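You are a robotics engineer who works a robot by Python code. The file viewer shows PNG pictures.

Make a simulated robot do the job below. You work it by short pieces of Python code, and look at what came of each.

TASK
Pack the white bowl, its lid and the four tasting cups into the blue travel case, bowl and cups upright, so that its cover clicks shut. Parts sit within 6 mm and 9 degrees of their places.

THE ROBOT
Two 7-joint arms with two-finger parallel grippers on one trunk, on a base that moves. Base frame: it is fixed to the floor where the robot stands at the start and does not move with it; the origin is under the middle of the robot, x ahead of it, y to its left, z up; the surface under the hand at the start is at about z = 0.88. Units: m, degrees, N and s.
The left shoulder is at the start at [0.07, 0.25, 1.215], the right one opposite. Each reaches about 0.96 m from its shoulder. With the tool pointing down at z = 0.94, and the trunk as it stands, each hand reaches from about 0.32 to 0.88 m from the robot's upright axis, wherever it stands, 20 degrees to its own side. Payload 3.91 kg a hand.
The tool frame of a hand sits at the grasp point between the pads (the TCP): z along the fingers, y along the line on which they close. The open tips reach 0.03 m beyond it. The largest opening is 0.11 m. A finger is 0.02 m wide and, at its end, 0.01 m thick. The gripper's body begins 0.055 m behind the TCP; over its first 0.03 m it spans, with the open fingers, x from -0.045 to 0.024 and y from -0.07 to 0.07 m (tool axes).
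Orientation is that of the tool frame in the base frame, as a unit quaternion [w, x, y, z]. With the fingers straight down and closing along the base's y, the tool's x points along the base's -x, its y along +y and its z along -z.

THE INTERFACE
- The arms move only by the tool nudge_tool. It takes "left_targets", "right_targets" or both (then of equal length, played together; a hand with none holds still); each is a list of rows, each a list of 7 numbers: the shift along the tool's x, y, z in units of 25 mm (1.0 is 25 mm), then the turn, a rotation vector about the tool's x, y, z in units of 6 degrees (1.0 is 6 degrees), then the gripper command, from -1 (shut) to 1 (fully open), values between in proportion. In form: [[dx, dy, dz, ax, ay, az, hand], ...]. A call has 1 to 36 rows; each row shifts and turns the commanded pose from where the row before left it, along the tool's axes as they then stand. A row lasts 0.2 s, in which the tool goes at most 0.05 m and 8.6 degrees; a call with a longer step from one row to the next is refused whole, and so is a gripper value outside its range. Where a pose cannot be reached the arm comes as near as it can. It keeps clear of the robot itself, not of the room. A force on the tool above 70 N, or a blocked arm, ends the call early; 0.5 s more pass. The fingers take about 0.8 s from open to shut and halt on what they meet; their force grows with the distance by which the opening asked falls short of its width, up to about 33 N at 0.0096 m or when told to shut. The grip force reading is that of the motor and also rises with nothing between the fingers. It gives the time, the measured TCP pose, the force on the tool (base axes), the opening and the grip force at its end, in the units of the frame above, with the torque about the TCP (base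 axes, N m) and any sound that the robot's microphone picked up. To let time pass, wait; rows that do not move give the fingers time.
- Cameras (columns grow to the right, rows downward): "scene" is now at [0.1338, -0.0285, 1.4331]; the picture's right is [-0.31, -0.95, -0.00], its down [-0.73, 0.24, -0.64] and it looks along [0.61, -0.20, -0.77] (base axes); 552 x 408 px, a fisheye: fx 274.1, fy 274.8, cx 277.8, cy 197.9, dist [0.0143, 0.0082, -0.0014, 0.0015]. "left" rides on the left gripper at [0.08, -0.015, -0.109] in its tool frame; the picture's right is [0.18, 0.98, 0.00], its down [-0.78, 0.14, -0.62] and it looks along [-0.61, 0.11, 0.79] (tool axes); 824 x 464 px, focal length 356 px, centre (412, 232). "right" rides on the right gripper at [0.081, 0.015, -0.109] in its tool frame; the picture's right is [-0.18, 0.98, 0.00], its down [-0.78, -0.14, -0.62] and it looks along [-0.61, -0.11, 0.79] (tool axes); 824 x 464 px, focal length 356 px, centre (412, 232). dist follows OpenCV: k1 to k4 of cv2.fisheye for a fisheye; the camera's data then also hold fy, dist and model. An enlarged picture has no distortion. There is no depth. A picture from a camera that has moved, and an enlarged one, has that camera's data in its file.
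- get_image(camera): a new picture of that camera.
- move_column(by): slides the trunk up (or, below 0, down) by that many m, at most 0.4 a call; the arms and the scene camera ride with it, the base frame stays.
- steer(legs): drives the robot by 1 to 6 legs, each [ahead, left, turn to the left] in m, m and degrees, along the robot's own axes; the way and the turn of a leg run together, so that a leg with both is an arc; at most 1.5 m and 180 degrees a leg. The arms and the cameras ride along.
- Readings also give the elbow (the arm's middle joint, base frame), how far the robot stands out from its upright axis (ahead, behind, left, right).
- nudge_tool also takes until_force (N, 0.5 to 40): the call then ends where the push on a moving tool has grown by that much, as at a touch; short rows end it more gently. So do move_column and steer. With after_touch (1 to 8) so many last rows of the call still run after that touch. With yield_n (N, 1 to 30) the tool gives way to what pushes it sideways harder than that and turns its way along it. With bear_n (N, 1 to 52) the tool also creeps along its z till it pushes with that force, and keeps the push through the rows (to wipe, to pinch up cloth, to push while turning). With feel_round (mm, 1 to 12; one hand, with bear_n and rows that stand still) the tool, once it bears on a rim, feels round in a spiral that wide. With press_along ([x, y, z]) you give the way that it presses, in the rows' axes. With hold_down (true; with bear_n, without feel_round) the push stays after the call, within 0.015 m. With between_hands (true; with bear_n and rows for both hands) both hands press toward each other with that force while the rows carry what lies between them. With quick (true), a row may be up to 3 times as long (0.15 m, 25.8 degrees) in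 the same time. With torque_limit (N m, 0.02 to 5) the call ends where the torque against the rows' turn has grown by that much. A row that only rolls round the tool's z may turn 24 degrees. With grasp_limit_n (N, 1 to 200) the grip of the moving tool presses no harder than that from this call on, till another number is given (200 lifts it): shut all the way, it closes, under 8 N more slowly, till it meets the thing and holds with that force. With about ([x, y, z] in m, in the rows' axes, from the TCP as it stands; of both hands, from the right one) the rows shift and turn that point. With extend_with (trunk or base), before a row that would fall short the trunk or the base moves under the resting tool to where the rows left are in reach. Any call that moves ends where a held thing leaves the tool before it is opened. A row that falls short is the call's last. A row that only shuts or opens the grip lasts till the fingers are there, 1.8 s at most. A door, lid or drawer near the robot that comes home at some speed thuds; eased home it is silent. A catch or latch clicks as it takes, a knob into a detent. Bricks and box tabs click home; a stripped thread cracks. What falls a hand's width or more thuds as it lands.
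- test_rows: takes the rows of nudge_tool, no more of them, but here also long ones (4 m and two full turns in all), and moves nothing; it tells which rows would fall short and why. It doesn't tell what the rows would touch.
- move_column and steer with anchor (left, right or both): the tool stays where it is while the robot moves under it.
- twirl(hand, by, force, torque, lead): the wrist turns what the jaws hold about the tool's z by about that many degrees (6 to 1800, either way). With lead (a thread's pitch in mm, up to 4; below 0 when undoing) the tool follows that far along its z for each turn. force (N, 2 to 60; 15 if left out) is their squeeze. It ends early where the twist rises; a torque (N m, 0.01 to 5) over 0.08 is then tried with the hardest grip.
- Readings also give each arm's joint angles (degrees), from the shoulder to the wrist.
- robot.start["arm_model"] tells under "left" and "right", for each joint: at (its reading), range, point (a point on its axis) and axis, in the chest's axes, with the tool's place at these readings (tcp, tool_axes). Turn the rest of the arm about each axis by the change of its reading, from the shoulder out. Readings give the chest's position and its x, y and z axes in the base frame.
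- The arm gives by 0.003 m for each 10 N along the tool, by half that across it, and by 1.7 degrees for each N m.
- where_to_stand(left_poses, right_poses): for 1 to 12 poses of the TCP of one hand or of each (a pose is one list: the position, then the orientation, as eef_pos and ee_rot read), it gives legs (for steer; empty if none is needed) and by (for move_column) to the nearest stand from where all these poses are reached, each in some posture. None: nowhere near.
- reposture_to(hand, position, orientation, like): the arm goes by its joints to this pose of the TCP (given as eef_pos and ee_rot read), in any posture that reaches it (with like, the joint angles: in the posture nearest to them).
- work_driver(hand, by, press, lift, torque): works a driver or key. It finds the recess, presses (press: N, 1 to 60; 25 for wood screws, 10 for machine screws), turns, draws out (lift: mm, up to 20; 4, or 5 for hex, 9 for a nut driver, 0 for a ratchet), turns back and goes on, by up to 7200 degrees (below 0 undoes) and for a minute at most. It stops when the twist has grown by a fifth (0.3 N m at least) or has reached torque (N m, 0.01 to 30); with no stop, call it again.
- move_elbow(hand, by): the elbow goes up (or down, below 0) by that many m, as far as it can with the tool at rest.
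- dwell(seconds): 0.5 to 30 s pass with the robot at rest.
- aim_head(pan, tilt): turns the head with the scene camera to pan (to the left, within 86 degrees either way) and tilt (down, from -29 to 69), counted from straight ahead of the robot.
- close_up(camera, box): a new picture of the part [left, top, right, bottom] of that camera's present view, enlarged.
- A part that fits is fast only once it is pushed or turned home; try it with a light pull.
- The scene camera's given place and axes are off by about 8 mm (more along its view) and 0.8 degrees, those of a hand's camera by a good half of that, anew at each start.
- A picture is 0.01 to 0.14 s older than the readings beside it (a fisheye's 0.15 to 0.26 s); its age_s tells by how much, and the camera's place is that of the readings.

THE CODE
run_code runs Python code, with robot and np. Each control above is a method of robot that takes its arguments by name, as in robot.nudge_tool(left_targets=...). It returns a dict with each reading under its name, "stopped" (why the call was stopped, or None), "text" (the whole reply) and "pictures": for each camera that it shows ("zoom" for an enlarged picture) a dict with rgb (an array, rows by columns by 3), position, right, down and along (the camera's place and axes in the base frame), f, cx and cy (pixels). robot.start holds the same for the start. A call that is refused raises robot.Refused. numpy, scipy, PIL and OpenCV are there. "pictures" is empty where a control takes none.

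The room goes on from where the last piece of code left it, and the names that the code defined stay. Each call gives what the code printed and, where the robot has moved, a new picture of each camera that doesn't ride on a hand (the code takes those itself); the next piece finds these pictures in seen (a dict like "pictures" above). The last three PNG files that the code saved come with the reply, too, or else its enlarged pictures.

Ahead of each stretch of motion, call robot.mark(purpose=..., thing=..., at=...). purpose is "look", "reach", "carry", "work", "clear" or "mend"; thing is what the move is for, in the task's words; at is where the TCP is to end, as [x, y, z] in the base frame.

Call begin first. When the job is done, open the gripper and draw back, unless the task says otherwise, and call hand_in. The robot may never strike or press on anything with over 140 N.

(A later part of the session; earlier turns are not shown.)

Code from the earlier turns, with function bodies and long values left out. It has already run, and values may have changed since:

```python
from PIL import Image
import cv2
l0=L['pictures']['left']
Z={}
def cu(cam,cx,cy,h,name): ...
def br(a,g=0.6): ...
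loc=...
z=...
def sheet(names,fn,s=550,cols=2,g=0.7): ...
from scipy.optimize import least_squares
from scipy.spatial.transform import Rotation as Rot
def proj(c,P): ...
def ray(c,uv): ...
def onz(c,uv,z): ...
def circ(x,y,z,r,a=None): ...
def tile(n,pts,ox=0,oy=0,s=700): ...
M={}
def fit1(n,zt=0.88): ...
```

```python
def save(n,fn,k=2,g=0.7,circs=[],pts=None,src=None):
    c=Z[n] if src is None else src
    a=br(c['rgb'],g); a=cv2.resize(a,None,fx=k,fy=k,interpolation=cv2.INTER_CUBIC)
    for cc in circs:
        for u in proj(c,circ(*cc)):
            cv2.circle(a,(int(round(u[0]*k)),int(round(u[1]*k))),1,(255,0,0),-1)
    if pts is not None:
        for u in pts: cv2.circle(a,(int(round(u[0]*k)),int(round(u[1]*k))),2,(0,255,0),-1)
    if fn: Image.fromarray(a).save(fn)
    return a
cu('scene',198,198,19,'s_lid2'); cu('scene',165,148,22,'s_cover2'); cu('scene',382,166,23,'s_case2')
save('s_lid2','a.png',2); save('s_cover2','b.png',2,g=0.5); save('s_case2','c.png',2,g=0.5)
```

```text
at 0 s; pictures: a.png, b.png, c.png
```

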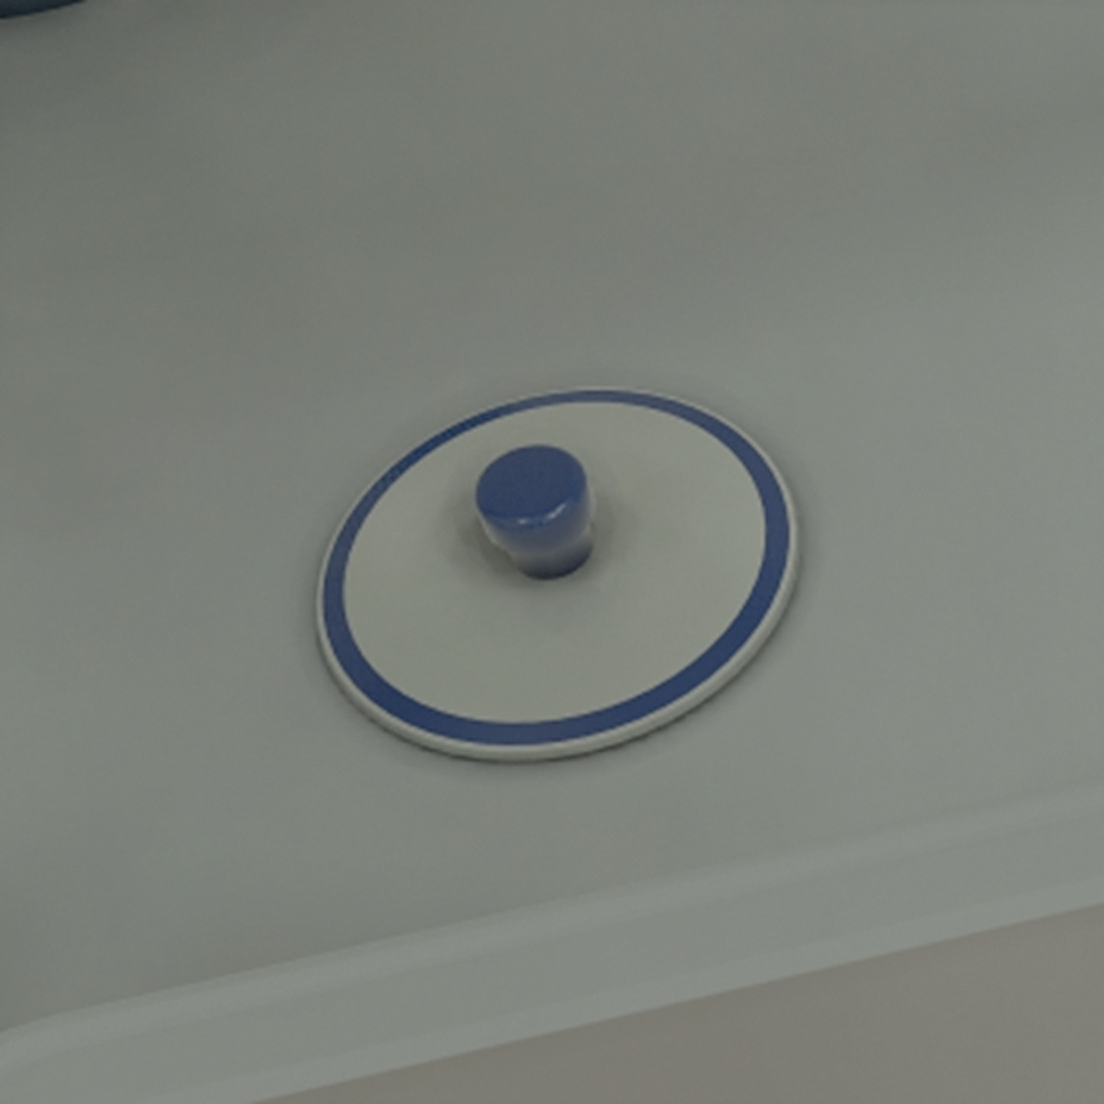

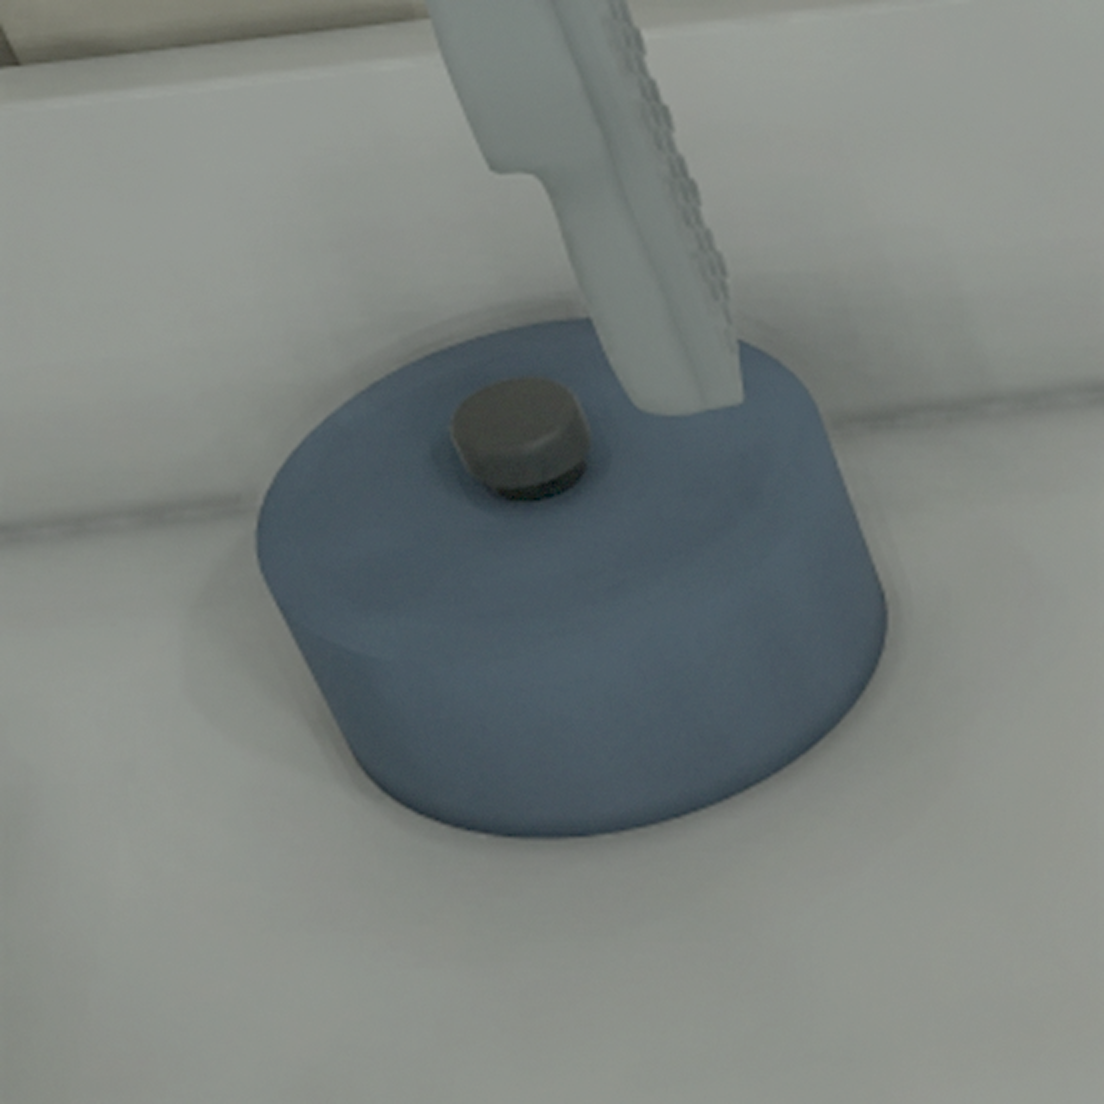

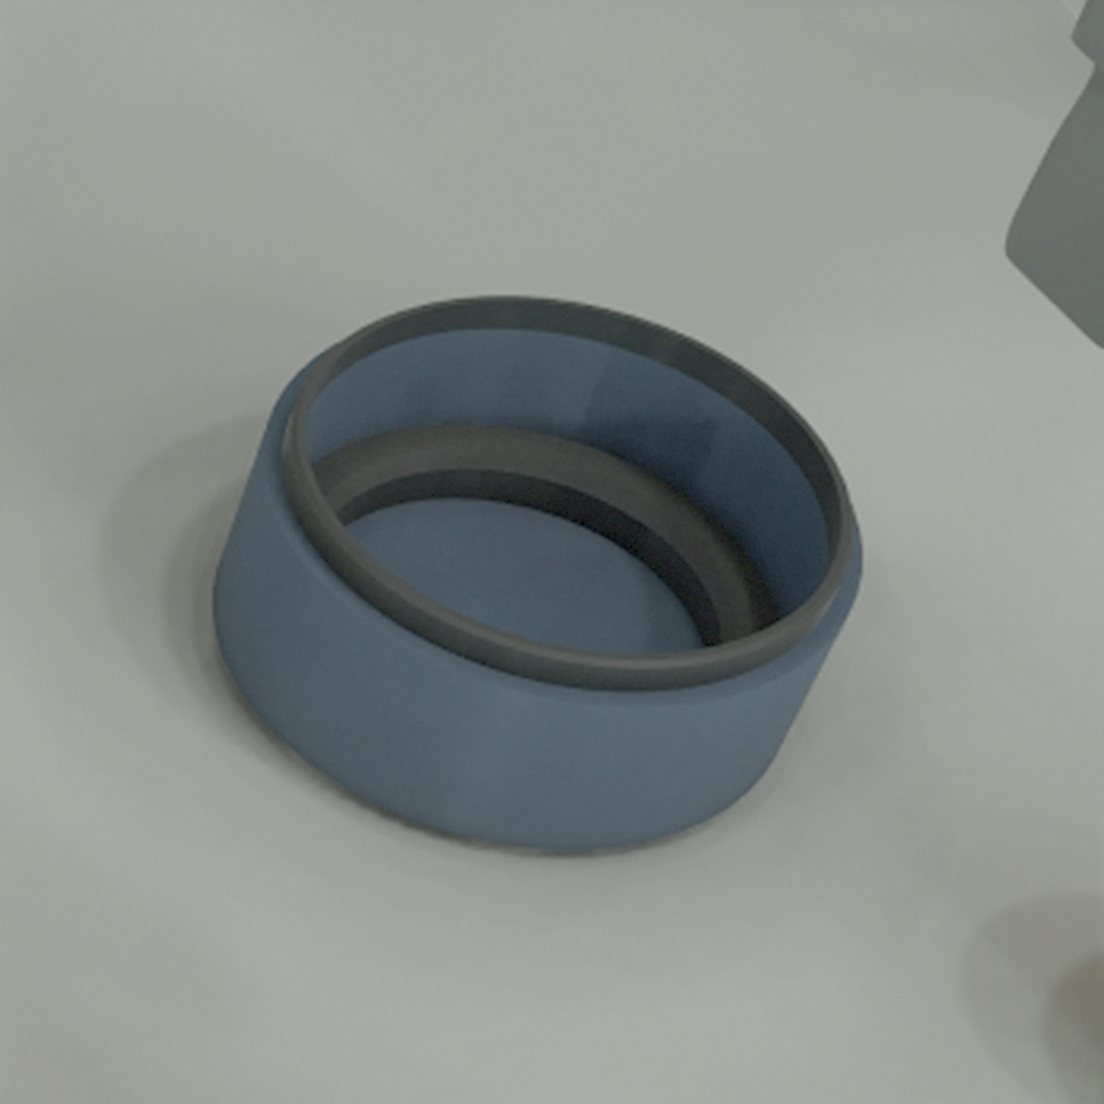

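```python
OBS=[]  # view, obj, circle, pts
def ob(v,o,c,pts): OBS.append([v,o,c,np.array(pts,float)])
for n in ['bowl','green','brown','red','yellow']:
    ob('s_'+n,n,'top',M['s_'+n]['top']); ob('s_'+n,n,'bot',M['s_'+n]['bot'])
h=lambda p:np.array(p,float)/2
ob('s_lid2','lid','bo',h([(323,600),(590,390),(790,540),(515,745),(400,460),(720,420),(680,697),(380,705)]))
ob('s_lid2','lid','bi',h([(343,590),(585,403),(766,540),(520,722),(420,455),(700,425),(680,672),(400,692)]))
ob('s_lid2','lid','bot',h([(317,610),(380,725),(515,762),(680,715),(790,590)]))
ob('s_lid2','lid','ktop',h([(476,495),(538,445),(586,480),(500,458),(570,453)]))
ob('s_lid2','lid','kbase',h([(520,566),(548,578),(577,570),(592,548)]))
ob('s_cover2','cover','top',h([(257,540),(300,440),(420,360),(580,319),(745,342),(810,395)]))
ob('s_cover2','cover','bot',h([(365,770),(430,820),(540,838),(700,808),(830,730),(887,620)]))
ob('s_cover2','cover','ktop',h([(451,425),(480,388),(530,377),(575,395)]))
ob('s_cover2','cover','kbase',h([(492,491),(530,500),(565,490),(583,473)]))
ob('s_case2','case','lipto',h([(330,360),(410,308),(510,295),(650,320),(770,390),(840,480)]))
ob('s_case2','case','lipti',h([(303,470),(360,552),(480,628),(620,657),(740,640),(820,585)]))
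ob('s_case2','case','lipbi',h([(330,385),(400,342),(500,329),(630,350),(750,415),(820,505)]))
ob('s_case2','case','lipbo',h([(285,490),(350,590),(480,665),(625,690),(760,668),(830,610)]))
ob('s_case2','case','bot',h([(214,600),(250,705),(380,810),(560,851),(690,827),(760,775)]))
ob('s_case2','case','floor',h([(345,525),(450,498),(560,517),(660,580),(705,645)]))
ob('s_case2','case','rti',h([(335,510),(460,468),(570,487),(670,550),(722,630)]))
ob('s_case2','case','rto',h([(315,462),(400,430),(480,423),(600,450),(720,525),(778,615)]))
# right cam
ob('r_case','case','lipto',tile('r_case',[(216,245),(255,309),(355,341),(445,310),(484,245)]))
ob('r_case','case','lipti',tile('r_case',[(228,200),(270,153),(348,131),(430,155),(472,205)]))
ob('r_case','case','lipbi',tile('r_case',[(226,245),(270,303),(355,327),(440,297),(474,245)]))
ob('r_case','case','lipbo',tile('r_case',[(225,185),(270,140),(348,117),(430,141),(475,190)]))
ob('r_case','case','bot',tile('r_case',[(228,130),(275,80),(355,58),(440,84),(484,145)]))
ob('r_case','case','floor',tile('r_case',[(262,190),(295,238),(355,256),(420,234),(448,190)]))
ob('r_yellow','yellow','top',tile('r_yellow',[(920,185),(950,118),(1025,91),(1120,128),(1171,230),(1140,307),(1070,330),(970,293)],700))
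ob('r_yellow','yellow','bot',tile('r_yellow',[(1035,80),(1070,73),(1130,95),(1168,150)],700))
ob('r_red','red','top',tile('r_red',[(235,915),(270,825),(360,774),(430,797),(463,875),(430,968),(335,1020),(265,990)],0,700))
ob('r_brown','brown','top',tile('r_brown',[(914,880),(945,785),(1020,708),(1195,715),(1208,775),(1160,895),(1080,962),(1000,980),(935,945)],700,700))
ob('r_brown','brown','bot',tile('r_brown',[(890,835),(900,780),(935,730)],700,700))
ob('r_lid','lid','bo',tile('r_lid',[(446,255),(480,185),(570,113),(680,75),(470,304),(520,314),(600,297)]))
ob('r_lid','lid','bi',tile('r_lid',[(465,255),(500,185),(580,123),(685,88),(485,298),(525,307),(600,292)]))
ob('r_lid','lid','kbase',tile('r_lid',[(589,215),(600,197),(630,185)]))
ob('r_cover','cover','bot',tile('r_cover',[(1062,210),(1100,150),(1200,88),(1320,60),(1380,70)],700))
ob('r_cover','cover','top',tile('r_cover',[(1175,338),(1235,349),(1320,340),(1395,317)],700))
ob('r_cover','cover','ktop',tile('r_cover',[(1330,311),(1352,317),(1385,310)],700))
ob('l_bowl','bowl','top',tile('l_bowl',[(200,882),(225,843),(280,831),(380,868),(448,930),(452,980),(385,1009),(300,993),(230,945)],0,700))
ob('l_bowl','bowl','bot',tile('l_bowl',[(345,790),(385,787),(450,815),(492,858),(498,885)],0,700))
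ob('l_lid','lid','bo',tile('l_lid',[(921,905),(960,820),(1050,784),(1140,815),(1178,895),(1140,985),(1050,1020),(958,987)],700,700))
ob('l_lid','lid','bi',tile('l_lid',[(934,908),(970,830),(1050,799),(1130,826),(1165,897),(1132,978),(1050,1012),(968,980)],700,700))
ob('l_lid','lid','ktop',tile('l_lid',[(1023,938),(1033,958),(1054,966),(1076,957),(1085,936)],700,700))
ob('l_green','green','top',tile('l_green',[(365,135),(405,175),(424,230),(400,280),(335,301),(285,293)]))
ob('l_cover','cover','bot',tile('l_cover',[(909,200),(950,138),(1050,107),(1130,127),(1168,170)],700))
ob('l_case','case','bot',tile('l_case',[(60,712),(130,810),(175,890),(181,950),(160,1012)],0,700))
init={'bowl':(0.815,-0.4375),'green':(0.763,-0.212),'brown':(0.414,-0.246),'red':(0.409,-0.359),'yellow':(0.439,-0.565),'case':(0.571,-0.495),'cover':(0.859,0.111),'lid':(0.63,0.02)}
C0={}
for n,(hh,rt,rb) in dict(bowl=(.049,.0447,.0335),green=(.045,.039,.03),brown=(.041,.034,.026),red=(.037,.0234,.0155),yellow=(.039,.0285,.0215)).items():
    C0[n,'top']=(hh,rt); C0[n,'bot']=(0.001,rb)
C0.update({('lid','bo'):(.003,.04),('lid','bi'):(.004,.036),('lid','bot'):(0.0005,.041),('lid','ktop'):(.025,.009),('lid','kbase'):(.008,.007),
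('cover','top'):(.044,.053),('cover','bot'):(0.001,.053),('cover','ktop'):(.06,.012),('cover','kbase'):(.046,.01),
('case','lipto'):(.044,.05),('case','lipti'):(.044,.048),('case','lipbi'):(.038,.048),('case','lipbo'):(.038,.05),('case','bot'):(.001,.053),('case','floor'):(.004,.036),('case','rti'):(.012,.038),('case','rto'):(.014,.048)})
def pert(c,d):
    R=Rot.from_rotvec(d[3:]).as_matrix()
    o=dict(c); o['position']=c['position']+d[:3]
    for k in ('right','down','along'): o[k]=R@c[k]
    return o
objs=list(init); cks=list(C0)
def unpack(p):
    i=0; zt=p[0]; i=1
    cam={k:p[i+6*j:i+6*j+6] for j,k in enumerate('srl')}; i+=18
    O={o:p[i+2*j:i+2*j+2] for j,o in enumerate(objs)}; i+=2*len(objs)
    C={k:p[i+2*j:i+2*j+2] for j,k in enumerate(cks)}
    return zt,cam,O,C
def res(p):
    zt,cam,O,C=unpack(p); r=[]
    for v,o,c,pts in OBS:
        cc=pert(Z[v],cam[v[0]]); a=onz(cc,pts,zt+C[o,c][0])
        r+=list((np.hypot(*(a[:,:2]-O[o]).T)-C[o,c][1])/0.0005)
    for k,s in zip('srl',(1,.55,.55)):
        r+=list(cam[k][:3]/(0.006*s)); r+=list(cam[k][3:]/np.radians(0.55*s))
    r.append((zt-0.88)/0.005)
    for k in cks:
        r.append((C[k][0]-C0[k][0])/(0.0003 if k[1]=='bot' else 0.02)); r.append((C[k][1]-C0[k][1])/0.01)
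    return np.array(r)
p0=np.r_[0.88,np.zeros(18),np.ravel([init[o] for o in objs]),np.ravel([C0[k] for k in cks])]
s=least_squares(res,p0,loss='soft_l1',x_scale=0.001)
zt,cam,O,C=unpack(s.x)
print('zt',zt, 'rms',np.sqrt(np.mean(s.fun**2)))
for k in cam: print(k,cam[k][:3]*1000,np.degrees(cam[k][3:]))
for o in O: print(o,O[o])
for k in C: print(k,C[k]*1000)
```

```text
zt 0.886994149901893 rms 1.0544309568676895
s [-1.8953  0.6665 -0.5717] [ 0.1547  0.2699 -0.1685]
r [ 4.8747  4.4687 -4.2011] [ 0.2122 -0.268   0.2695]
l [-2.9182 -5.6929  1.0441] [ 0.4843  0.0347 -0.4398]
bowl [ 0.7945 -0.4278]
green [ 0.7437 -0.207 ]
brown [ 0.4025 -0.2392]
red [ 0.3993 -0.3523]
yellow [ 0.427  -0.5525]
case [ 0.5565 -0.4855]
cover [0.8406 0.1085]
lid [0.6179 0.0324]
('bowl', 'top') [48.4343 43.7218]
('bowl', 'bot') [ 0.9822 33.3457]
('green', 'top') [45.3326 38.1173]
('green', 'bot') [ 1.0945 29.4635]
('brown', 'top') [43.433  32.9786]
('brown', 'bot') [ 1.0832 24.7748]
('red', 'top') [37.1232 23.0959]
('red', 'bot') [ 0.9729 15.8223]
('yellow', 'top') [39.4399 28.1487]
('yellow', 'bot') [ 0.9675 20.5988]
('lid', 'bo') [ 2.9736 38.916 ]
('lid', 'bi') [ 4.3365 35.219 ]
('lid', 'bot') [ 0.5663 40.3871]
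('lid', 'ktop') [22.533   9.0843]
('lid', 'kbase') [5.7736 6.1841]
('cover', 'top') [44.8394 51.5228]
('cover', 'bot') [ 0.8035 52.2617]
('cover', 'ktop') [59.9549 11.8094]
('cover', 'kbase') [47.3077  9.23  ]
('case', 'lipto') [43.7675 48.34  ]
('case', 'lipti') [43.7089 46.3768]
('case', 'lipbi') [38.0523 46.0363]
('case', 'lipbo') [38.2872 48.9803]
('case', 'bot') [ 1.0212 51.8778]
('case', 'floor') [ 3.7436 36.834 ]
('case', 'rti') [10.6747 37.4388]
('case', 'rto') [14.2112 46.2467]
at 0 s; pictures: none, as the robot has not moved
```

```python
sc=robot.start['pictures']['scene']
def fray(c,uv):
    K=np.array([[c['f'],0,c['cx']],[0,c['fy'],c['cy']],[0,0,1.]])
    u=cv2.fisheye.undistortPoints(np.array(uv,float).reshape(-1,1,2),K,np.array(c['dist'],float)).reshape(-1,2)
    return c['along']+np.outer(u[:,0],c['right'])+np.outer(u[:,1],c['down'])
def fonz(c,uv,z):
    d=fray(c,uv); return c['position']+d*((z-c['position'][2])/d[:,2])[:,None]
scp=pert(sc,cam['s'])
print('front',fonz(scp,np.array([(100,962),(570,925),(900,862),(1300,755),(1620,635)])/3,zt))
print('back',fonz(scp,np.array([(200,500),(400,450),(600,415),(880,370),(1100,352)])/3,zt))
print('boxes',fonz(scp,np.array([(1235,435),(1390,430),(1500,610),(1430,540),(1490,490),(760,640),(800,820)])/3,zt))
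qd=[0,0,1,0]
def P(o,z): return [float(O[o][0]),float(O[o][1]),z]+qd
for nm,kw in {'R cups':dict(right_poses=[P('bowl',.955),P('bowl',1.03),P('green',.95),P('brown',.95),P('red',.95),P('yellow',.95),P('case',.96),P('case',1.05)]),
 'R all':dict(right_poses=[P('bowl',.955),P('green',.95),P('brown',.95),P('red',.95),P('yellow',.95),P('case',.96),P('case',1.05),P('lid',.925),P('cover',.96),P('cover',1.05)]),
 'both':dict(right_poses=[P('bowl',.955),P('green',.95),P('brown',.95),P('red',.95),P('yellow',.95),P('case',.96),P('case',1.05)],left_poses=[P('lid',.925),P('cover',.96),P('cover',1.05),P('case',.96),P('case',1.05)])}.items():
    r=robot.where_to_stand(**kw); print(nm,r['text'])
```

```text
front [[ 0.3759  0.5307  0.887 ]
 [ 0.3341  0.0972  0.887 ]
 [ 0.3126 -0.1359  0.887 ]
 [ 0.2727 -0.4771  0.887 ]
 [ 0.2095 -1.0099  0.887 ]]
back [[ 0.9378  0.5128  0.887 ]
 [ 0.9107  0.2312  0.887 ]
 [ 0.8771 -0.005   0.887 ]
 [ 0.8504 -0.322   0.887 ]
 [ 0.8146 -0.5987  0.887 ]]
boxes [[ 0.6317 -0.6741  0.887 ]
 [ 0.5858 -0.9201  0.887 ]
 [ 0.3092 -0.8351  0.887 ]
 [ 0.4194 -0.8171  0.887 ]
 [ 0.4541 -0.9988  0.887 ]
 [ 0.5285 -0.0953  0.887 ]
 [ 0.3657 -0.0796  0.887 ]]
R cups legs: [[0.0, -0.15, 0.0], [0.0, 0.0, 30.0]]
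by: 0.1
R all legs: [[0.0, 0.0, 60.0]]
by: 0.1
both legs: None
by: None
at 0 s; pictures: scene
```

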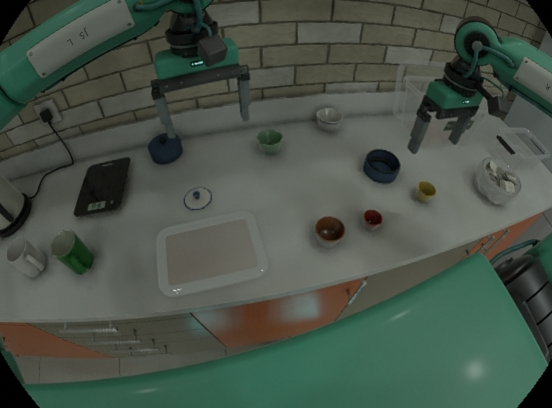

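```python
AM=robot.start['arm_model']
def fk(hand,q,chest=None,full=False):
    m=AM[hand]; R=np.eye(3); t=np.zeros(3); pts=[]
    for i in range(7):
        a=np.array(m['axis'][i]); p=np.array(m['point'][i])
        pts.append(R@p+t)
        Ri=Rot.from_rotvec(a/np.linalg.norm(a)*np.radians(q[i]-m['at'][i])).as_matrix()
        t=R@(p-Ri@p)+t; R=R@Ri
    pos=R@np.array(m['tcp'])+t; ax=R@np.array(m['tool_axes']).T
    if chest is not None:
        cp,cR=chest; pos=cR@pos+cp; ax=cR@ax; pts=[cR@x+cp for x in pts]
    return (pos,ax,pts) if full else (pos,ax)
def Rdown(yaw=0,tilt=0):
    # yaw about base z; tilt: fingers lean outward (toward tool -x)
    return Rot.from_euler('z',yaw,degrees=True).as_matrix()@Rot.from_euler('y',-tilt,degrees=True).as_matrix()@np.diag([-1.,1,-1])
def ik(hand,pos,R,chest,q0):
    rg=np.array(AM[hand]['range']); q0=np.clip(q0,rg[:,0]+2.1,rg[:,1]-2.1)
    def f(q):
        p,a=fk(hand,q,chest); return np.r_[(p-pos)*1000,Rot.from_matrix(a@R.T).as_rotvec()*300,(q-q0)*0.003]
    s=least_squares(f,q0,bounds=(rg[:,0]+2,rg[:,1]-2)); return s.x,np.linalg.norm(s.fun[:6])
S=robot.start
ch0=(np.array(S['chest position']),np.array(S['chest axes']).T)
for hnd in ('left','right'):
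    p,a,pts=fk(hnd,AM[hnd]['at'],ch0,True); print(p,S[hnd+'_eef_pos'],'upper',np.linalg.norm(pts[3]-pts[1]),'fore',np.linalg.norm(pts[5]-pts[3]),'hand',np.linalg.norm(p-pts[5]))
def getR(q): return Rot.from_quat([q[1],q[2],q[3],q[0]]).as_matrix()
def row(p0,R0,p1,R1,g):
    return list(R0.T@(np.array(p1)-p0)/0.025)+list(np.degrees(Rot.from_matrix(R0.T@R1).as_rotvec())/6)+[g]
pr=np.array(S['right_eef_pos']); Rr=getR(S['right_ee_rot'])
for o,z in [('bowl',.958),('bowl',1.03),('green',.955),('brown',.95),('red',.945),('yellow',.95),('case',.96),('lid',.925),('cover',.96)]:
    r=robot.test_rows(right_targets=[row(pr,Rr,[*O[o],z],Rdown(0),1)])
    q,e=ik('right',np.array([*O[o],z]),Rdown(0),ch0,AM['right']['at'])
    print(o,z,'|',r['text'][:300],'|',q.round(0),round(e,1))
```

```text
[ 0.4965 -0.0263  1.2192] [0.4993, -0.0277, 1.2175] upper 0.40052212450902464 fore 0.3706012745537679 hand 0.1900062613713792
[ 0.3856 -0.426   1.1714] [0.3902, -0.4272, 1.1687] upper 0.4005745303901036 fore 0.3705703503685231 hand 0.19000444561170143
bowl 0.958 | right hand would fall short: row 1 (row 1: joint 1, 2, 7 at its end (1 is at the shoulder); short by 0.075 m and 0.0 degrees; another posture of the arm reaches the last pose; with extend_with the robot looks for a place from which the rows are in reach) | [ -64.  145.   28.   67.  -49.   54. -170.] 81.8
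bowl 1.03 | right hand would fall short: row 1 (row 1: joint 1, 2, 7 at its end (1 is at the shoulder); short by 0.049 m and 0.0 degrees; another posture of the arm reaches the last pose; with extend_with the robot looks for a place from which the rows are in reach) | [ -64.  145.   36.   61.  -52.   65. -170.] 58.1
green 0.955 | right hand would fall short: row 1 (row 1: joint 1, 2 at its end (1 is at the shoulder); short by 0.103 m and 0.0 degrees; another posture of the arm reaches the last pose; with extend_with the robot looks for a place from which the rows are in reach) | [ -64.  145.   44.   89.  -66.   53. -141.] 108.2
brown 0.95 | every row is in reach | [ -55.  137.   33.  134.  -92.   51. -102.] 0.0
red 0.945 | every row is in reach | [ -44.  118.   20.  131.  -93.   57. -123.] 0.0
yellow 0.95 | every row is in reach | [  -4.   99.  -15.  110.  -88.   69. -161.] 0.0
case 0.96 | every row is in reach | [ -51.  123.   23.   96.  -70.   58. -159.] 0.0
lid 0.925 | right hand would fall short: row 1 (row 1: joint 1, 2 at its end (1 is at the shoulder); short by 0.213 m and 0.0 degrees; another posture of the arm reaches the last pose; with extend_with the robot looks for a place from which the rows are in reach) | [ -64.  145.   53.  113.  -78.   47. -112.] 205.0
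cover 0.96 | right hand would fall short: row 1 (row 1: joint 1, 2 at its end (1 is at the shoulder); short by 0.376 m and 0.0 degrees; no clear posture reaches the last pose from here; it does with the base 0.2 m ahead and 0.0 to the left; with extend_with the robot looks for a place from which the rows are in  | [ -64.  145.   56.   99.  -73.   43. -125.] 348.2
at 0 s; pictures: scene
```

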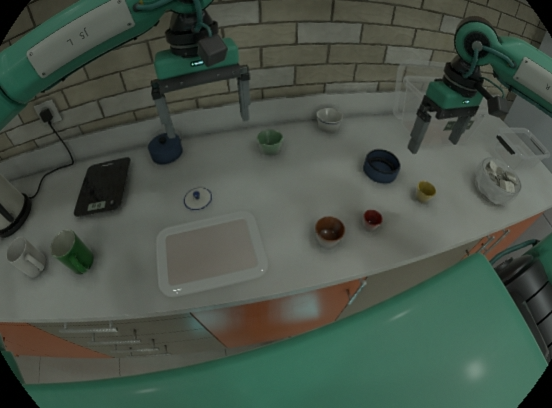

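```python
rng=np.random.default_rng(0)
def allik(hand,pos,R,chest,n=40):
    rg=np.array(AM[hand]['range']); out=[]
    for i in range(n):
        q,e=ik(hand,np.array(pos),R,chest,rng.uniform(rg[:,0],rg[:,1]))
        if e<1:
            el=fk(hand,q,chest,True)[2][3]
            out.append((np.min(np.minimum(q-rg[:,0],rg[:,1]-q)),q,el))
    out.sort(key=lambda t:-t[0]); return out
for o,z in [('bowl',.958),('case',.96),('brown',.95)]:
    print(o)
    for m,q,el in allik('right',[*O[o],z],Rdown(0),ch0,24)[:12]: print('  ',round(m),q.round(0),el.round(2))
```

```text
bowl
   22 [ 91.  -1. 112.  34.  71.  79. 150.] [ 0.47 -0.26  1.21]
   21 [ 78.  -1.  66.  34. 116.  93. 151.] [ 0.46 -0.26  1.14]
   21 [ 87.  -2.  99.  34. -96. -83. -31.] [ 0.47 -0.25  1.19]
   20 [ 76.   0.  58.  33. 124.  95. 152.] [ 0.46 -0.27  1.13]
   18 [ 72.  24. -38.  34.  44. -97.  -2.] [ 0.43 -0.4   1.11]
   17 [ 72.  24. -38.  34.  43. -98.  -2.] [ 0.43 -0.4   1.11]
   16 [ 71.  23. -33.  34.  39. -99.  -3.] [ 0.43 -0.4   1.11]
   14 [  69.   18.  -14.   34.   20. -101.   -8.] [ 0.43 -0.37  1.09]
   13 [  68.   16.   -8.   34.   13. -102.  -10.] [ 0.43 -0.36  1.09]
   13 [  68.   15.   -2.   34.    7. -102.  -12.] [ 0.44 -0.35  1.09]
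   2 [  98.    5.  145.   34. -144.  -71.  -24.] [ 0.47 -0.29  1.26]
   2 [ 98.   5. 145.  34.  36.  71. 156.] [ 0.47 -0.29  1.26]
case
   32 [ 83.  71. -91.  96.  87. -83.  25.] [ 0.22 -0.62  1.2 ]
   30 [ 78.  71. -84.  96.  85. -85.  25.] [ 0.21 -0.62  1.19]
   17 [ 111.   68. -127.   96.  -84.   72. -155.] [ 0.23 -0.62  1.26]
   11 [  39.   61.  -30.   96. -111.  104. -159.] [ 0.21 -0.59  1.07]
   5 [ 95. -18. 106.  96.  86.  75. 103.] [ 0.45 -0.14  1.25]
   3 [ 75. -20.  80.  96. -76. -96. -75.] [ 0.44 -0.14  1.12]
   3 [ 89. -20.  99.  96.  92.  81. 103.] [ 0.45 -0.13  1.21]
   2 [123.   2. 145.  96.  45.  41. 121.] [ 0.41 -0.27  1.42]
   2 [123.   2. 145.  96.  45.  41. 121.] [ 0.41 -0.27  1.42]
   2 [123.   2. 145.  96.  45.  41. 121.] [ 0.41 -0.27  1.42]
   2 [123.   2. 145.  96.  45.  41. 121.] [ 0.41 -0.27  1.42]
   2 [ 123.   63. -145.   96.  103.  -64.   23.] [ 0.24 -0.6   1.31]
brown
   10 [  98.   58. -114.  134.   81.  -75.   76.] [ 0.3  -0.58  1.24]
   10 [  97.   58. -113.  134.   81.  -75.   76.] [ 0.3  -0.58  1.24]
   2 [  36.   49.  -42.  134.   67. -113.   65.] [ 0.24 -0.54  1.  ]
   2 [-49. 145.  25. 134.  92. -41.  78.] [ 0.33 -0.47  1.42]
   2 [  36.   49.  -42.  134.   67. -113.   65.] [ 0.24 -0.54  1.  ]
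   2 [ 124.   45. -145.  134.  -92.   53. -102.] [ 0.32 -0.52  1.36]
   2 [  36.   49.  -42.  134.   67. -113.   65.] [ 0.24 -0.54  1.  ]
   2 [  36.   49.  -42.  134.   67. -113.   65.] [ 0.24 -0.54  1.  ]
at 0 s; pictures: none, as the robot has not moved
```

```python
c=pert(Z['s_bowl'],cam['s'])
e=onz(c,tile('s_bowl',[(5,388),(100,377),(200,365),(500,328),(600,314),(695,301)]),zt); print(e)
c2=pert(Z['s_green'],cam['s']); e2=onz(c2,tile('s_green',[(705,240),(1000,203),(1395,151)],700),zt); print(e2)
c3=pert(Z['s_cover'],cam['s']); e3=onz(c3,tile('s_cover',[(5,1058),(180,1035),(560,982),(695,965)],0,700),zt); print(e3)
E=np.r_[e,e2,e3]; wl=np.polyfit(E[:,1],E[:,0],1); print(wl,np.degrees(np.arctan(wl[0])))
nrm=np.array([1,-wl[0],0])/np.hypot(1,wl[0]); d0=wl[1]/np.hypot(1,wl[0])
for o in ('bowl','green','cover'): print(o,d0-nrm[:2]@O[o])
def onplane(c,uv,n,d):
    r=ray(c,uv); t=(d-c['position']@n)/(r@n); return c['position']+r*t[:,None]
tf=onplane(c,tile('s_bowl',[(5,140),(350,102),(695,65)]),nrm,d0); print('top front',tf)
tb=onz(c,tile('s_bowl',[(5,119),(350,81),(695,41)]),tf[:,2].mean()); print('wall offset',tb@nrm-d0)
cu('right',275,195,40,'r_f1'); cu('right',550,150,40,'r_f2')
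save('r_f1','a.png',2); save('r_f2','b.png',2)
```

```text
[[ 0.8606 -0.3362  0.887 ]
 [ 0.856  -0.3704  0.887 ]
 [ 0.8514 -0.407   0.887 ]
 [ 0.8379 -0.5189  0.887 ]
 [ 0.8343 -0.5576  0.887 ]
 [ 0.8306 -0.5946  0.887 ]]
[[ 0.8818 -0.1244  0.887 ]
 [ 0.8698 -0.226   0.887 ]
 [ 0.8546 -0.3673  0.887 ]]
[[0.9217 0.2411 0.887 ]
 [0.9154 0.1819 0.887 ]
 [0.9029 0.0491 0.887 ]
 [0.8973 0.0007 0.887 ]]
[0.1102 0.896 ] 6.291208685598963
bowl 0.05408436454511556
green 0.1287204957738619
cover 0.06695409406217645
top front [[ 0.8596 -0.3305  0.9828]
 [ 0.8467 -0.4474  0.9819]
 [ 0.8333 -0.569   0.9807]]
wall offset [0.0142 0.013  0.013 ]
at 0 s; pictures: a.png, b.png
```

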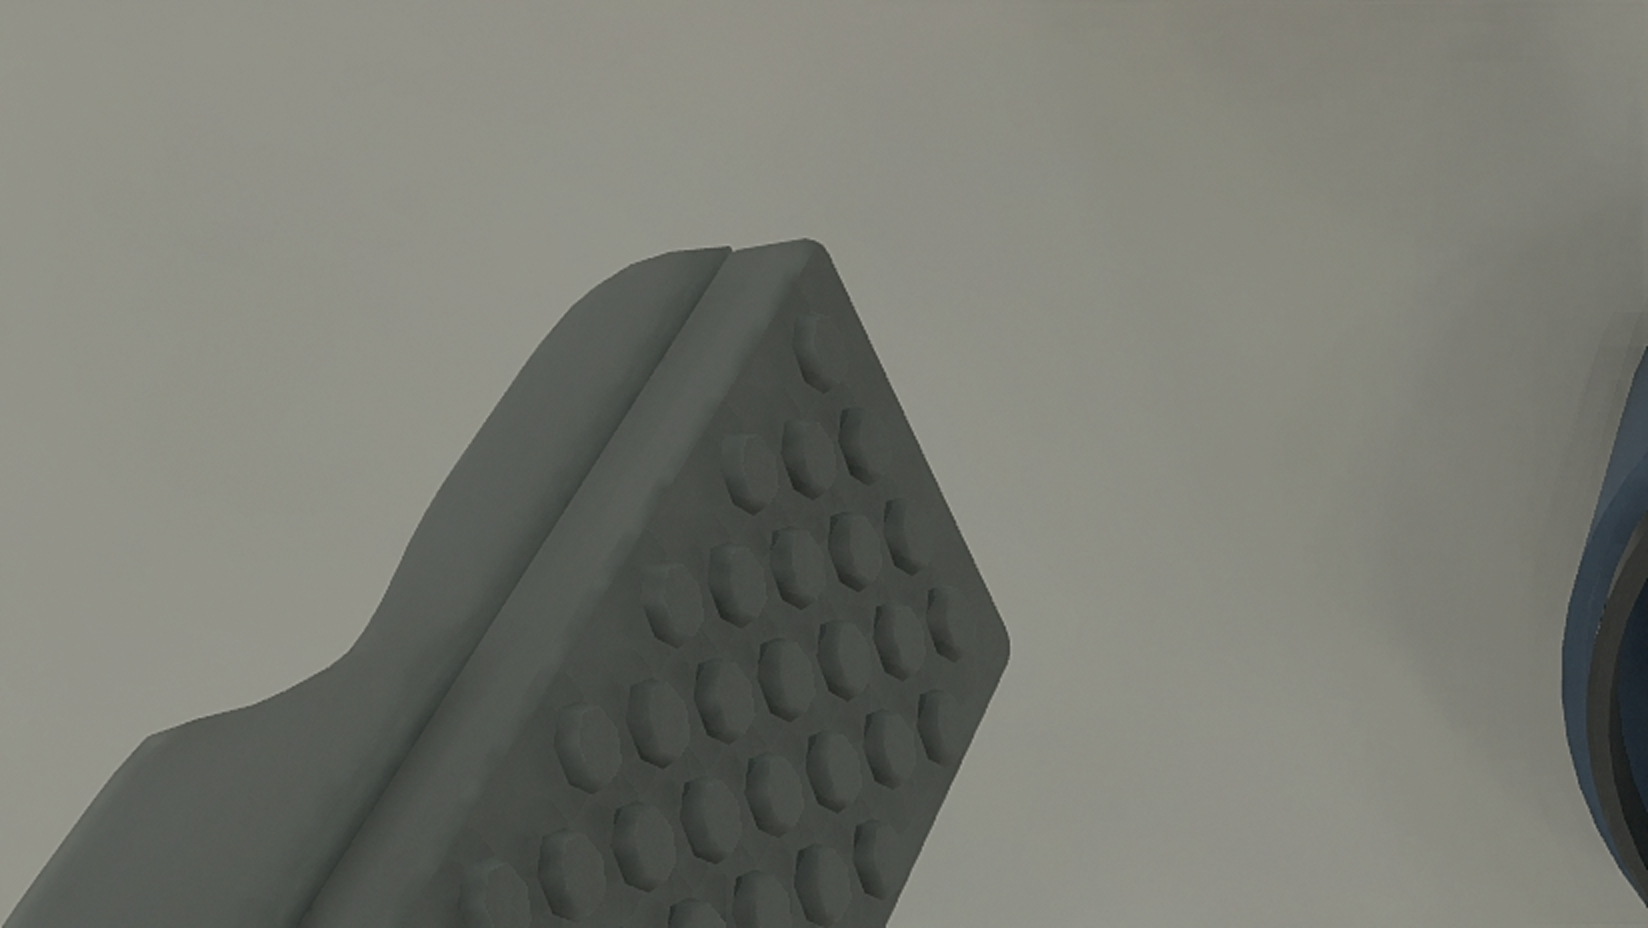

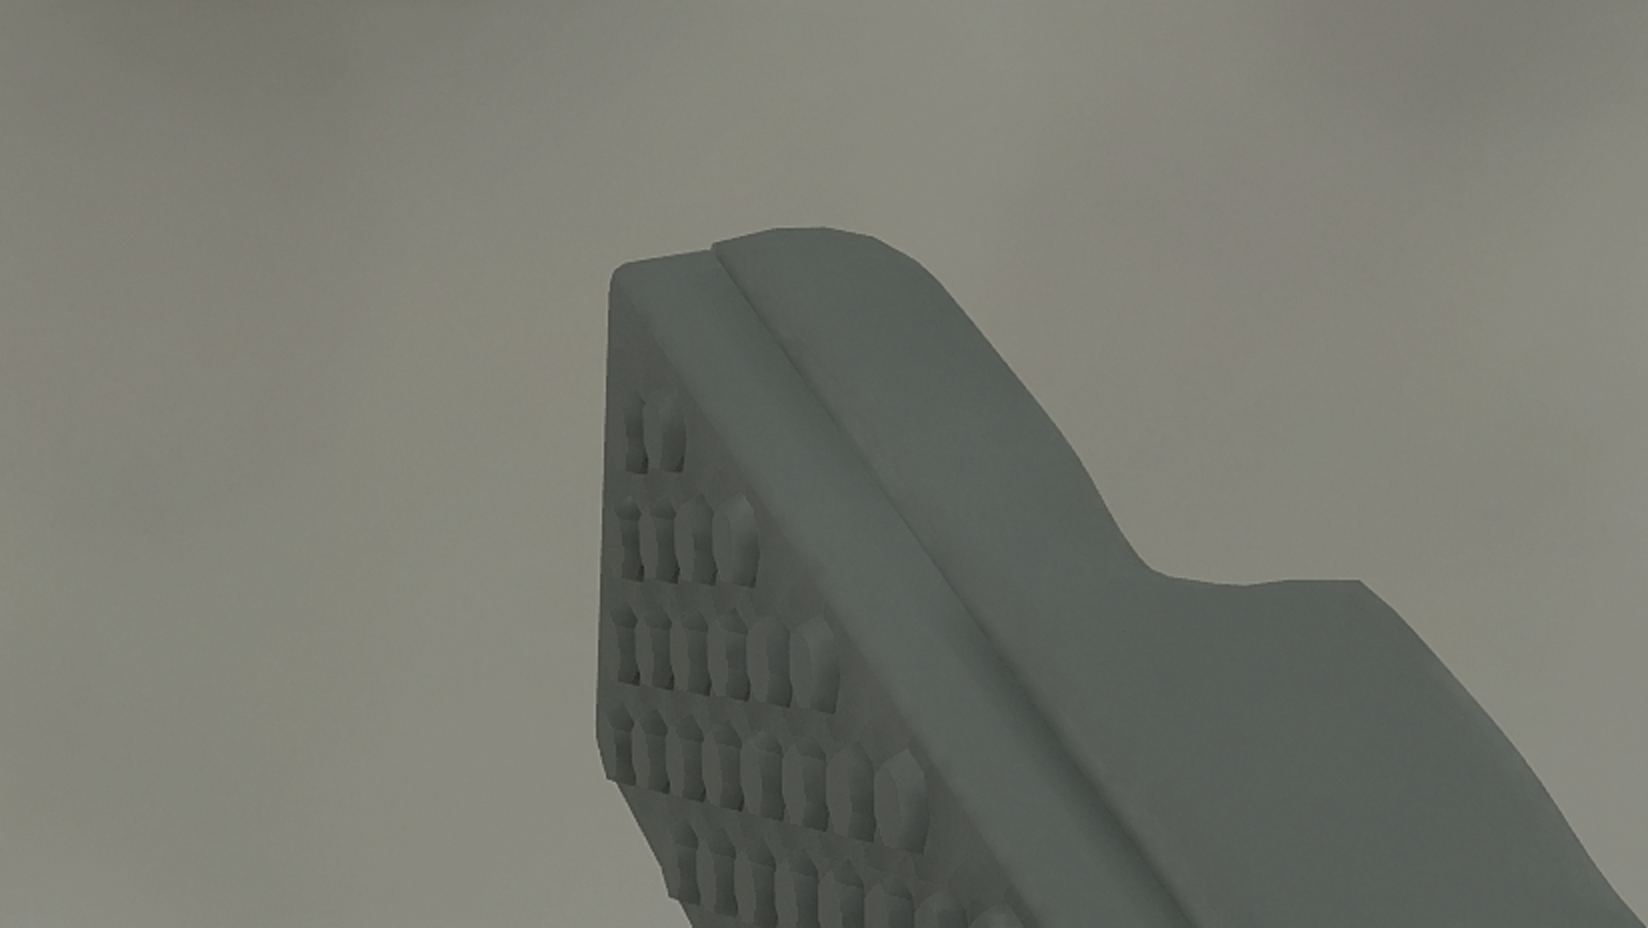

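```python
cu('scene',462,80,75,'s_rh')
c=pert(Z['s_rh'],cam['s'])
a=save('s_rh',None,2)
def drawbox(a,c,p,R,lo,hi,k=2,col=(255,0,0)):
    V=np.array([[x,y,z] for x in (lo[0],hi[0]) for y in (lo[1],hi[1]) for z in (lo[2],hi[2])])
    U=proj(c,p+V@R.T)*k
    for i in range(8):
        for j in range(i):
            if bin(i^j).count('1')==1: cv2.line(a,tuple(int(v) for v in U[i]),tuple(int(v) for v in U[j]),col,1)
drawbox(a,c,pr,Rr,(-.045,-.07,-.085),(.024,.07,-.055))
drawbox(a,c,pr,Rr,(-.01,.055,0),(.01,.065,.03)); drawbox(a,c,pr,Rr,(-.01,-.065,0),(.01,-.055,.03))
for zz in (-.12,-.19):
    for u in proj(c,circ(pr[0],pr[1],pr[2]-zz,0.045))*2: cv2.circle(a,(int(u[0]),int(u[1])),1,(255,255,0),-1)
Image.fromarray(a).save('a.png')
# finger tip corners in right camera, in tool frame
for n,pts,y in (('r_f1',[(822,236),(1014,648)],-.0551),('r_f2',[(611,264),(596,745)],.0551)):
    for cc in (Z[n],pert(Z[n],cam['r'])):
        d=ray(cc,np.array(pts)/2)@Rr; o=Rr.T@(cc['position']-pr)
        print(n,(o+d*((0.03-o[2])/d[:,2])[:,None])*1000)
```

```text
r_f1 [[ 15.6251 -58.7035  30.    ]
 [ -3.8148 -58.7851  30.    ]]
r_f1 [[ 11.7374 -51.2184  30.    ]
 [ -7.1759 -51.2546  30.    ]]
r_f2 [[15.7541 53.0074 30.    ]
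 [-3.6489 52.9532 30.    ]]
r_f2 [[12.1873 57.264  30.    ]
 [-6.7454 57.3245 30.    ]]
at 0 s; pictures: a.png
```

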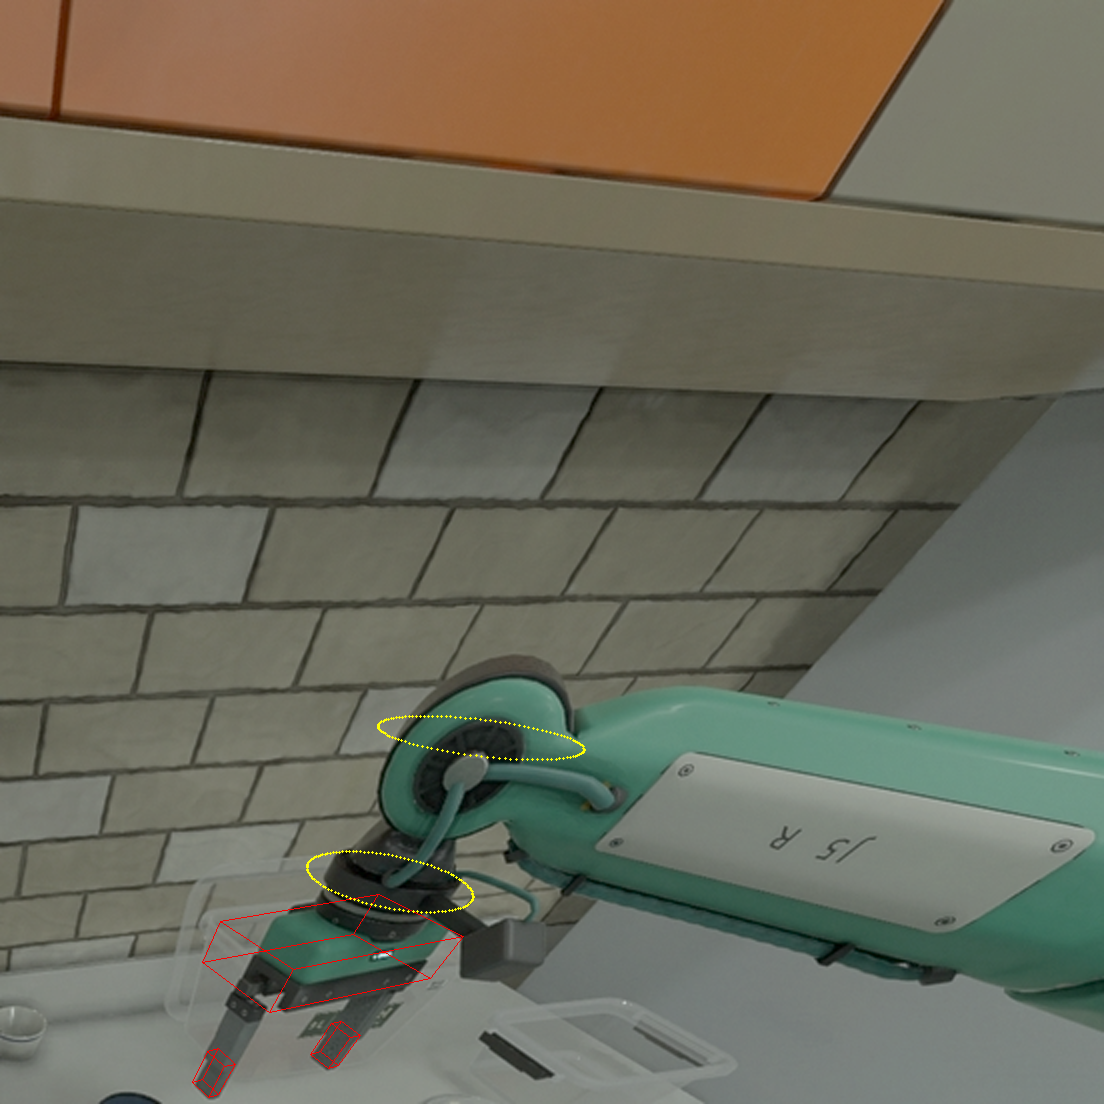

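```python
POSE={}
for n in Z:
    if n[0]=='r': POSE[n]=(pr,Rr)
    if n[0]=='l': POSE[n]=(np.array(S['left_eef_pos']),getR(S['left_ee_rot']))
def pertT(c,d,pose):
    R=pose[1]; return pert(c,np.r_[R@d[:3],R@d[3:]])
def CAM(v,cam): return pert(Z[v],cam['s']) if v[0]=='s' else pertT(Z[v],cam[v[0]],POSE[v])
FING=[('r_f1',(822,236),(1014,648),-1),('r_f2',(611,264),(596,745),1)]
Z['l_full']=l0; POSE['l_full']=POSE['l_bowl']
FING+=[('l_full',(562,288),(568,365),-1),('l_full',(1067,365),(1037,433),1)]
def fres(cam):
    r=[]
    for v,a,b,sg in FING:
        cc=CAM(v,cam); p,R=POSE[v]; d=ray(cc,np.array([a,b])/2)@R; o=R.T@(cc['position']-p)
        X=o+d*((0.03-o[2])/d[:,2])[:,None]
        r+=[X[:,0].mean()/0.0003,(X[:,1].mean()-sg*0.0554)/0.0003]
    return r
def res(p):
    zt,cam,O,C=unpack(p); r=[]
    for v,o,c,pts in OBS:
        a=onz(CAM(v,cam),pts,zt+C[o,c][0])
        r+=list((np.hypot(*(a[:,:2]-O[o]).T)-C[o,c][1])/0.0005)
    r+=fres(cam)
    for k,s in zip('srl',(1,.55,.55)):
        r+=list(cam[k][:3]/(0.006*s)); r+=list(cam[k][3:]/np.radians(0.55*s))
    r.append((zt-0.88)/0.005)
    for k in cks:
        r.append((C[k][0]-C0[k][0])/(0.0003 if k[1]=='bot' else 0.02)); r.append((C[k][1]-C0[k][1])/0.01)
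    return np.array(r)
s=least_squares(res,p0,loss='soft_l1',x_scale=0.001)
zt,cam,O,C=unpack(s.x)
print('zt',zt,'rms',np.sqrt(np.mean(s.fun**2)),np.array(fres(cam)))
for k in cam: print(k,cam[k][:3]*1000,np.degrees(cam[k][3:]))
for o in O: print(o,O[o])
print({k:(C[k]*1000).round(1).tolist() for k in C})
c=CAM('s_bowl',cam); E=np.r_[onz(c,tile('s_bowl',[(5,388),(100,377),(200,365),(500,328),(600,314),(695,301)]),zt),onz(CAM('s_cover',cam),tile('s_cover',[(5,1058),(180,1035),(560,982),(695,965)],0,700),zt)]
wl=np.polyfit(E[:,1],E[:,0],1); nrm=np.array([1,-wl[0],0])/np.hypot(1,wl[0]); d0=wl[1]/np.hypot(1,wl[0]); print(wl,d0-nrm[:2]@O['bowl'])
c=CAM('s_rh',cam)
u=onplane(c,np.array([(5,361),(400,378),(900,399)])/2,nrm,d0+0.013); print('cabinet underside',u[:,2])
print('valance low edge at 0.3 from wall',onplane(c,np.array([(5,200),(600,250),(1090,290)])/2,nrm,d0+0.013-0.3))
print('valance low edge at 0.35 from wall',onplane(c,np.array([(5,200),(600,250),(1090,290)])/2,nrm,d0+0.013-0.35))
```

```text
zt 0.8790741467569346 rms 1.0847310033650037 [-0.9989  0.4075  1.6191 -0.1582 -0.0226 -0.5479 -0.1198  0.1166]
s [-6.6716  8.6729  3.983 ] [ 0.0066  0.236  -0.0891]
r [-6.1187  1.683   1.4359] [-0.1804 -0.1395 -0.428 ]
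l [ 1.6247  2.8161 -2.0943] [-0.2395 -0.1323  0.353 ]
bowl [ 0.8075 -0.4305]
green [ 0.7543 -0.2037]
brown [ 0.4049 -0.2373]
red [ 0.402  -0.3535]
yellow [ 0.431  -0.5592]
case [ 0.5634 -0.4898]
cover [0.8522 0.1192]
lid [0.6245 0.041 ]
{('bowl', 'top'): [49.7, 44.9], ('bowl', 'bot'): [1.0, 34.1], ('green', 'top'): [46.5, 39.1], ('green', 'bot'): [1.1, 30.1], ('brown', 'top'): [44.4, 33.8], ('brown', 'bot'): [1.1, 25.5], ('red', 'top'): [37.8, 23.7], ('red', 'bot'): [1.0, 16.3], ('yellow', 'top'): [40.2, 28.9], ('yellow', 'bot'): [0.9, 21.3], ('lid', 'bo'): [3.2, 39.8], ('lid', 'bi'): [4.6, 36.0], ('lid', 'bot'): [0.6, 41.3], ('lid', 'ktop'): [23.2, 9.3], ('lid', 'kbase'): [6.1, 6.4], ('cover', 'top'): [45.8, 52.8], ('cover', 'bot'): [0.8, 53.4], ('cover', 'ktop'): [61.4, 12.1], ('cover', 'kbase'): [48.5, 9.5], ('case', 'lipto'): [45.1, 49.5], ('case', 'lipti'): [44.8, 47.5], ('case', 'lipbi'): [39.3, 47.2], ('case', 'lipbo'): [39.3, 50.2], ('case', 'bot'): [1.0, 53.2], ('case', 'floor'): [4.2, 37.7], ('case', 'rti'): [11.3, 38.3], ('case', 'rto'): [14.9, 47.3]}
[0.1053 0.9089] 0.055810053041784324
cabinet underside [1.5186 1.5181 1.5176]
valance low edge at 0.3 from wall [[ 0.597  -0.2223  1.5282]
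 [ 0.562  -0.5547  1.5278]
 [ 0.5221 -0.9336  1.5278]]
valance low edge at 0.35 from wall [[ 0.5489 -0.2016  1.5189]
 [ 0.5175 -0.5     1.5186]
 [ 0.4817 -0.84    1.5185]]
at 0 s; pictures: none, as the robot has not moved
```

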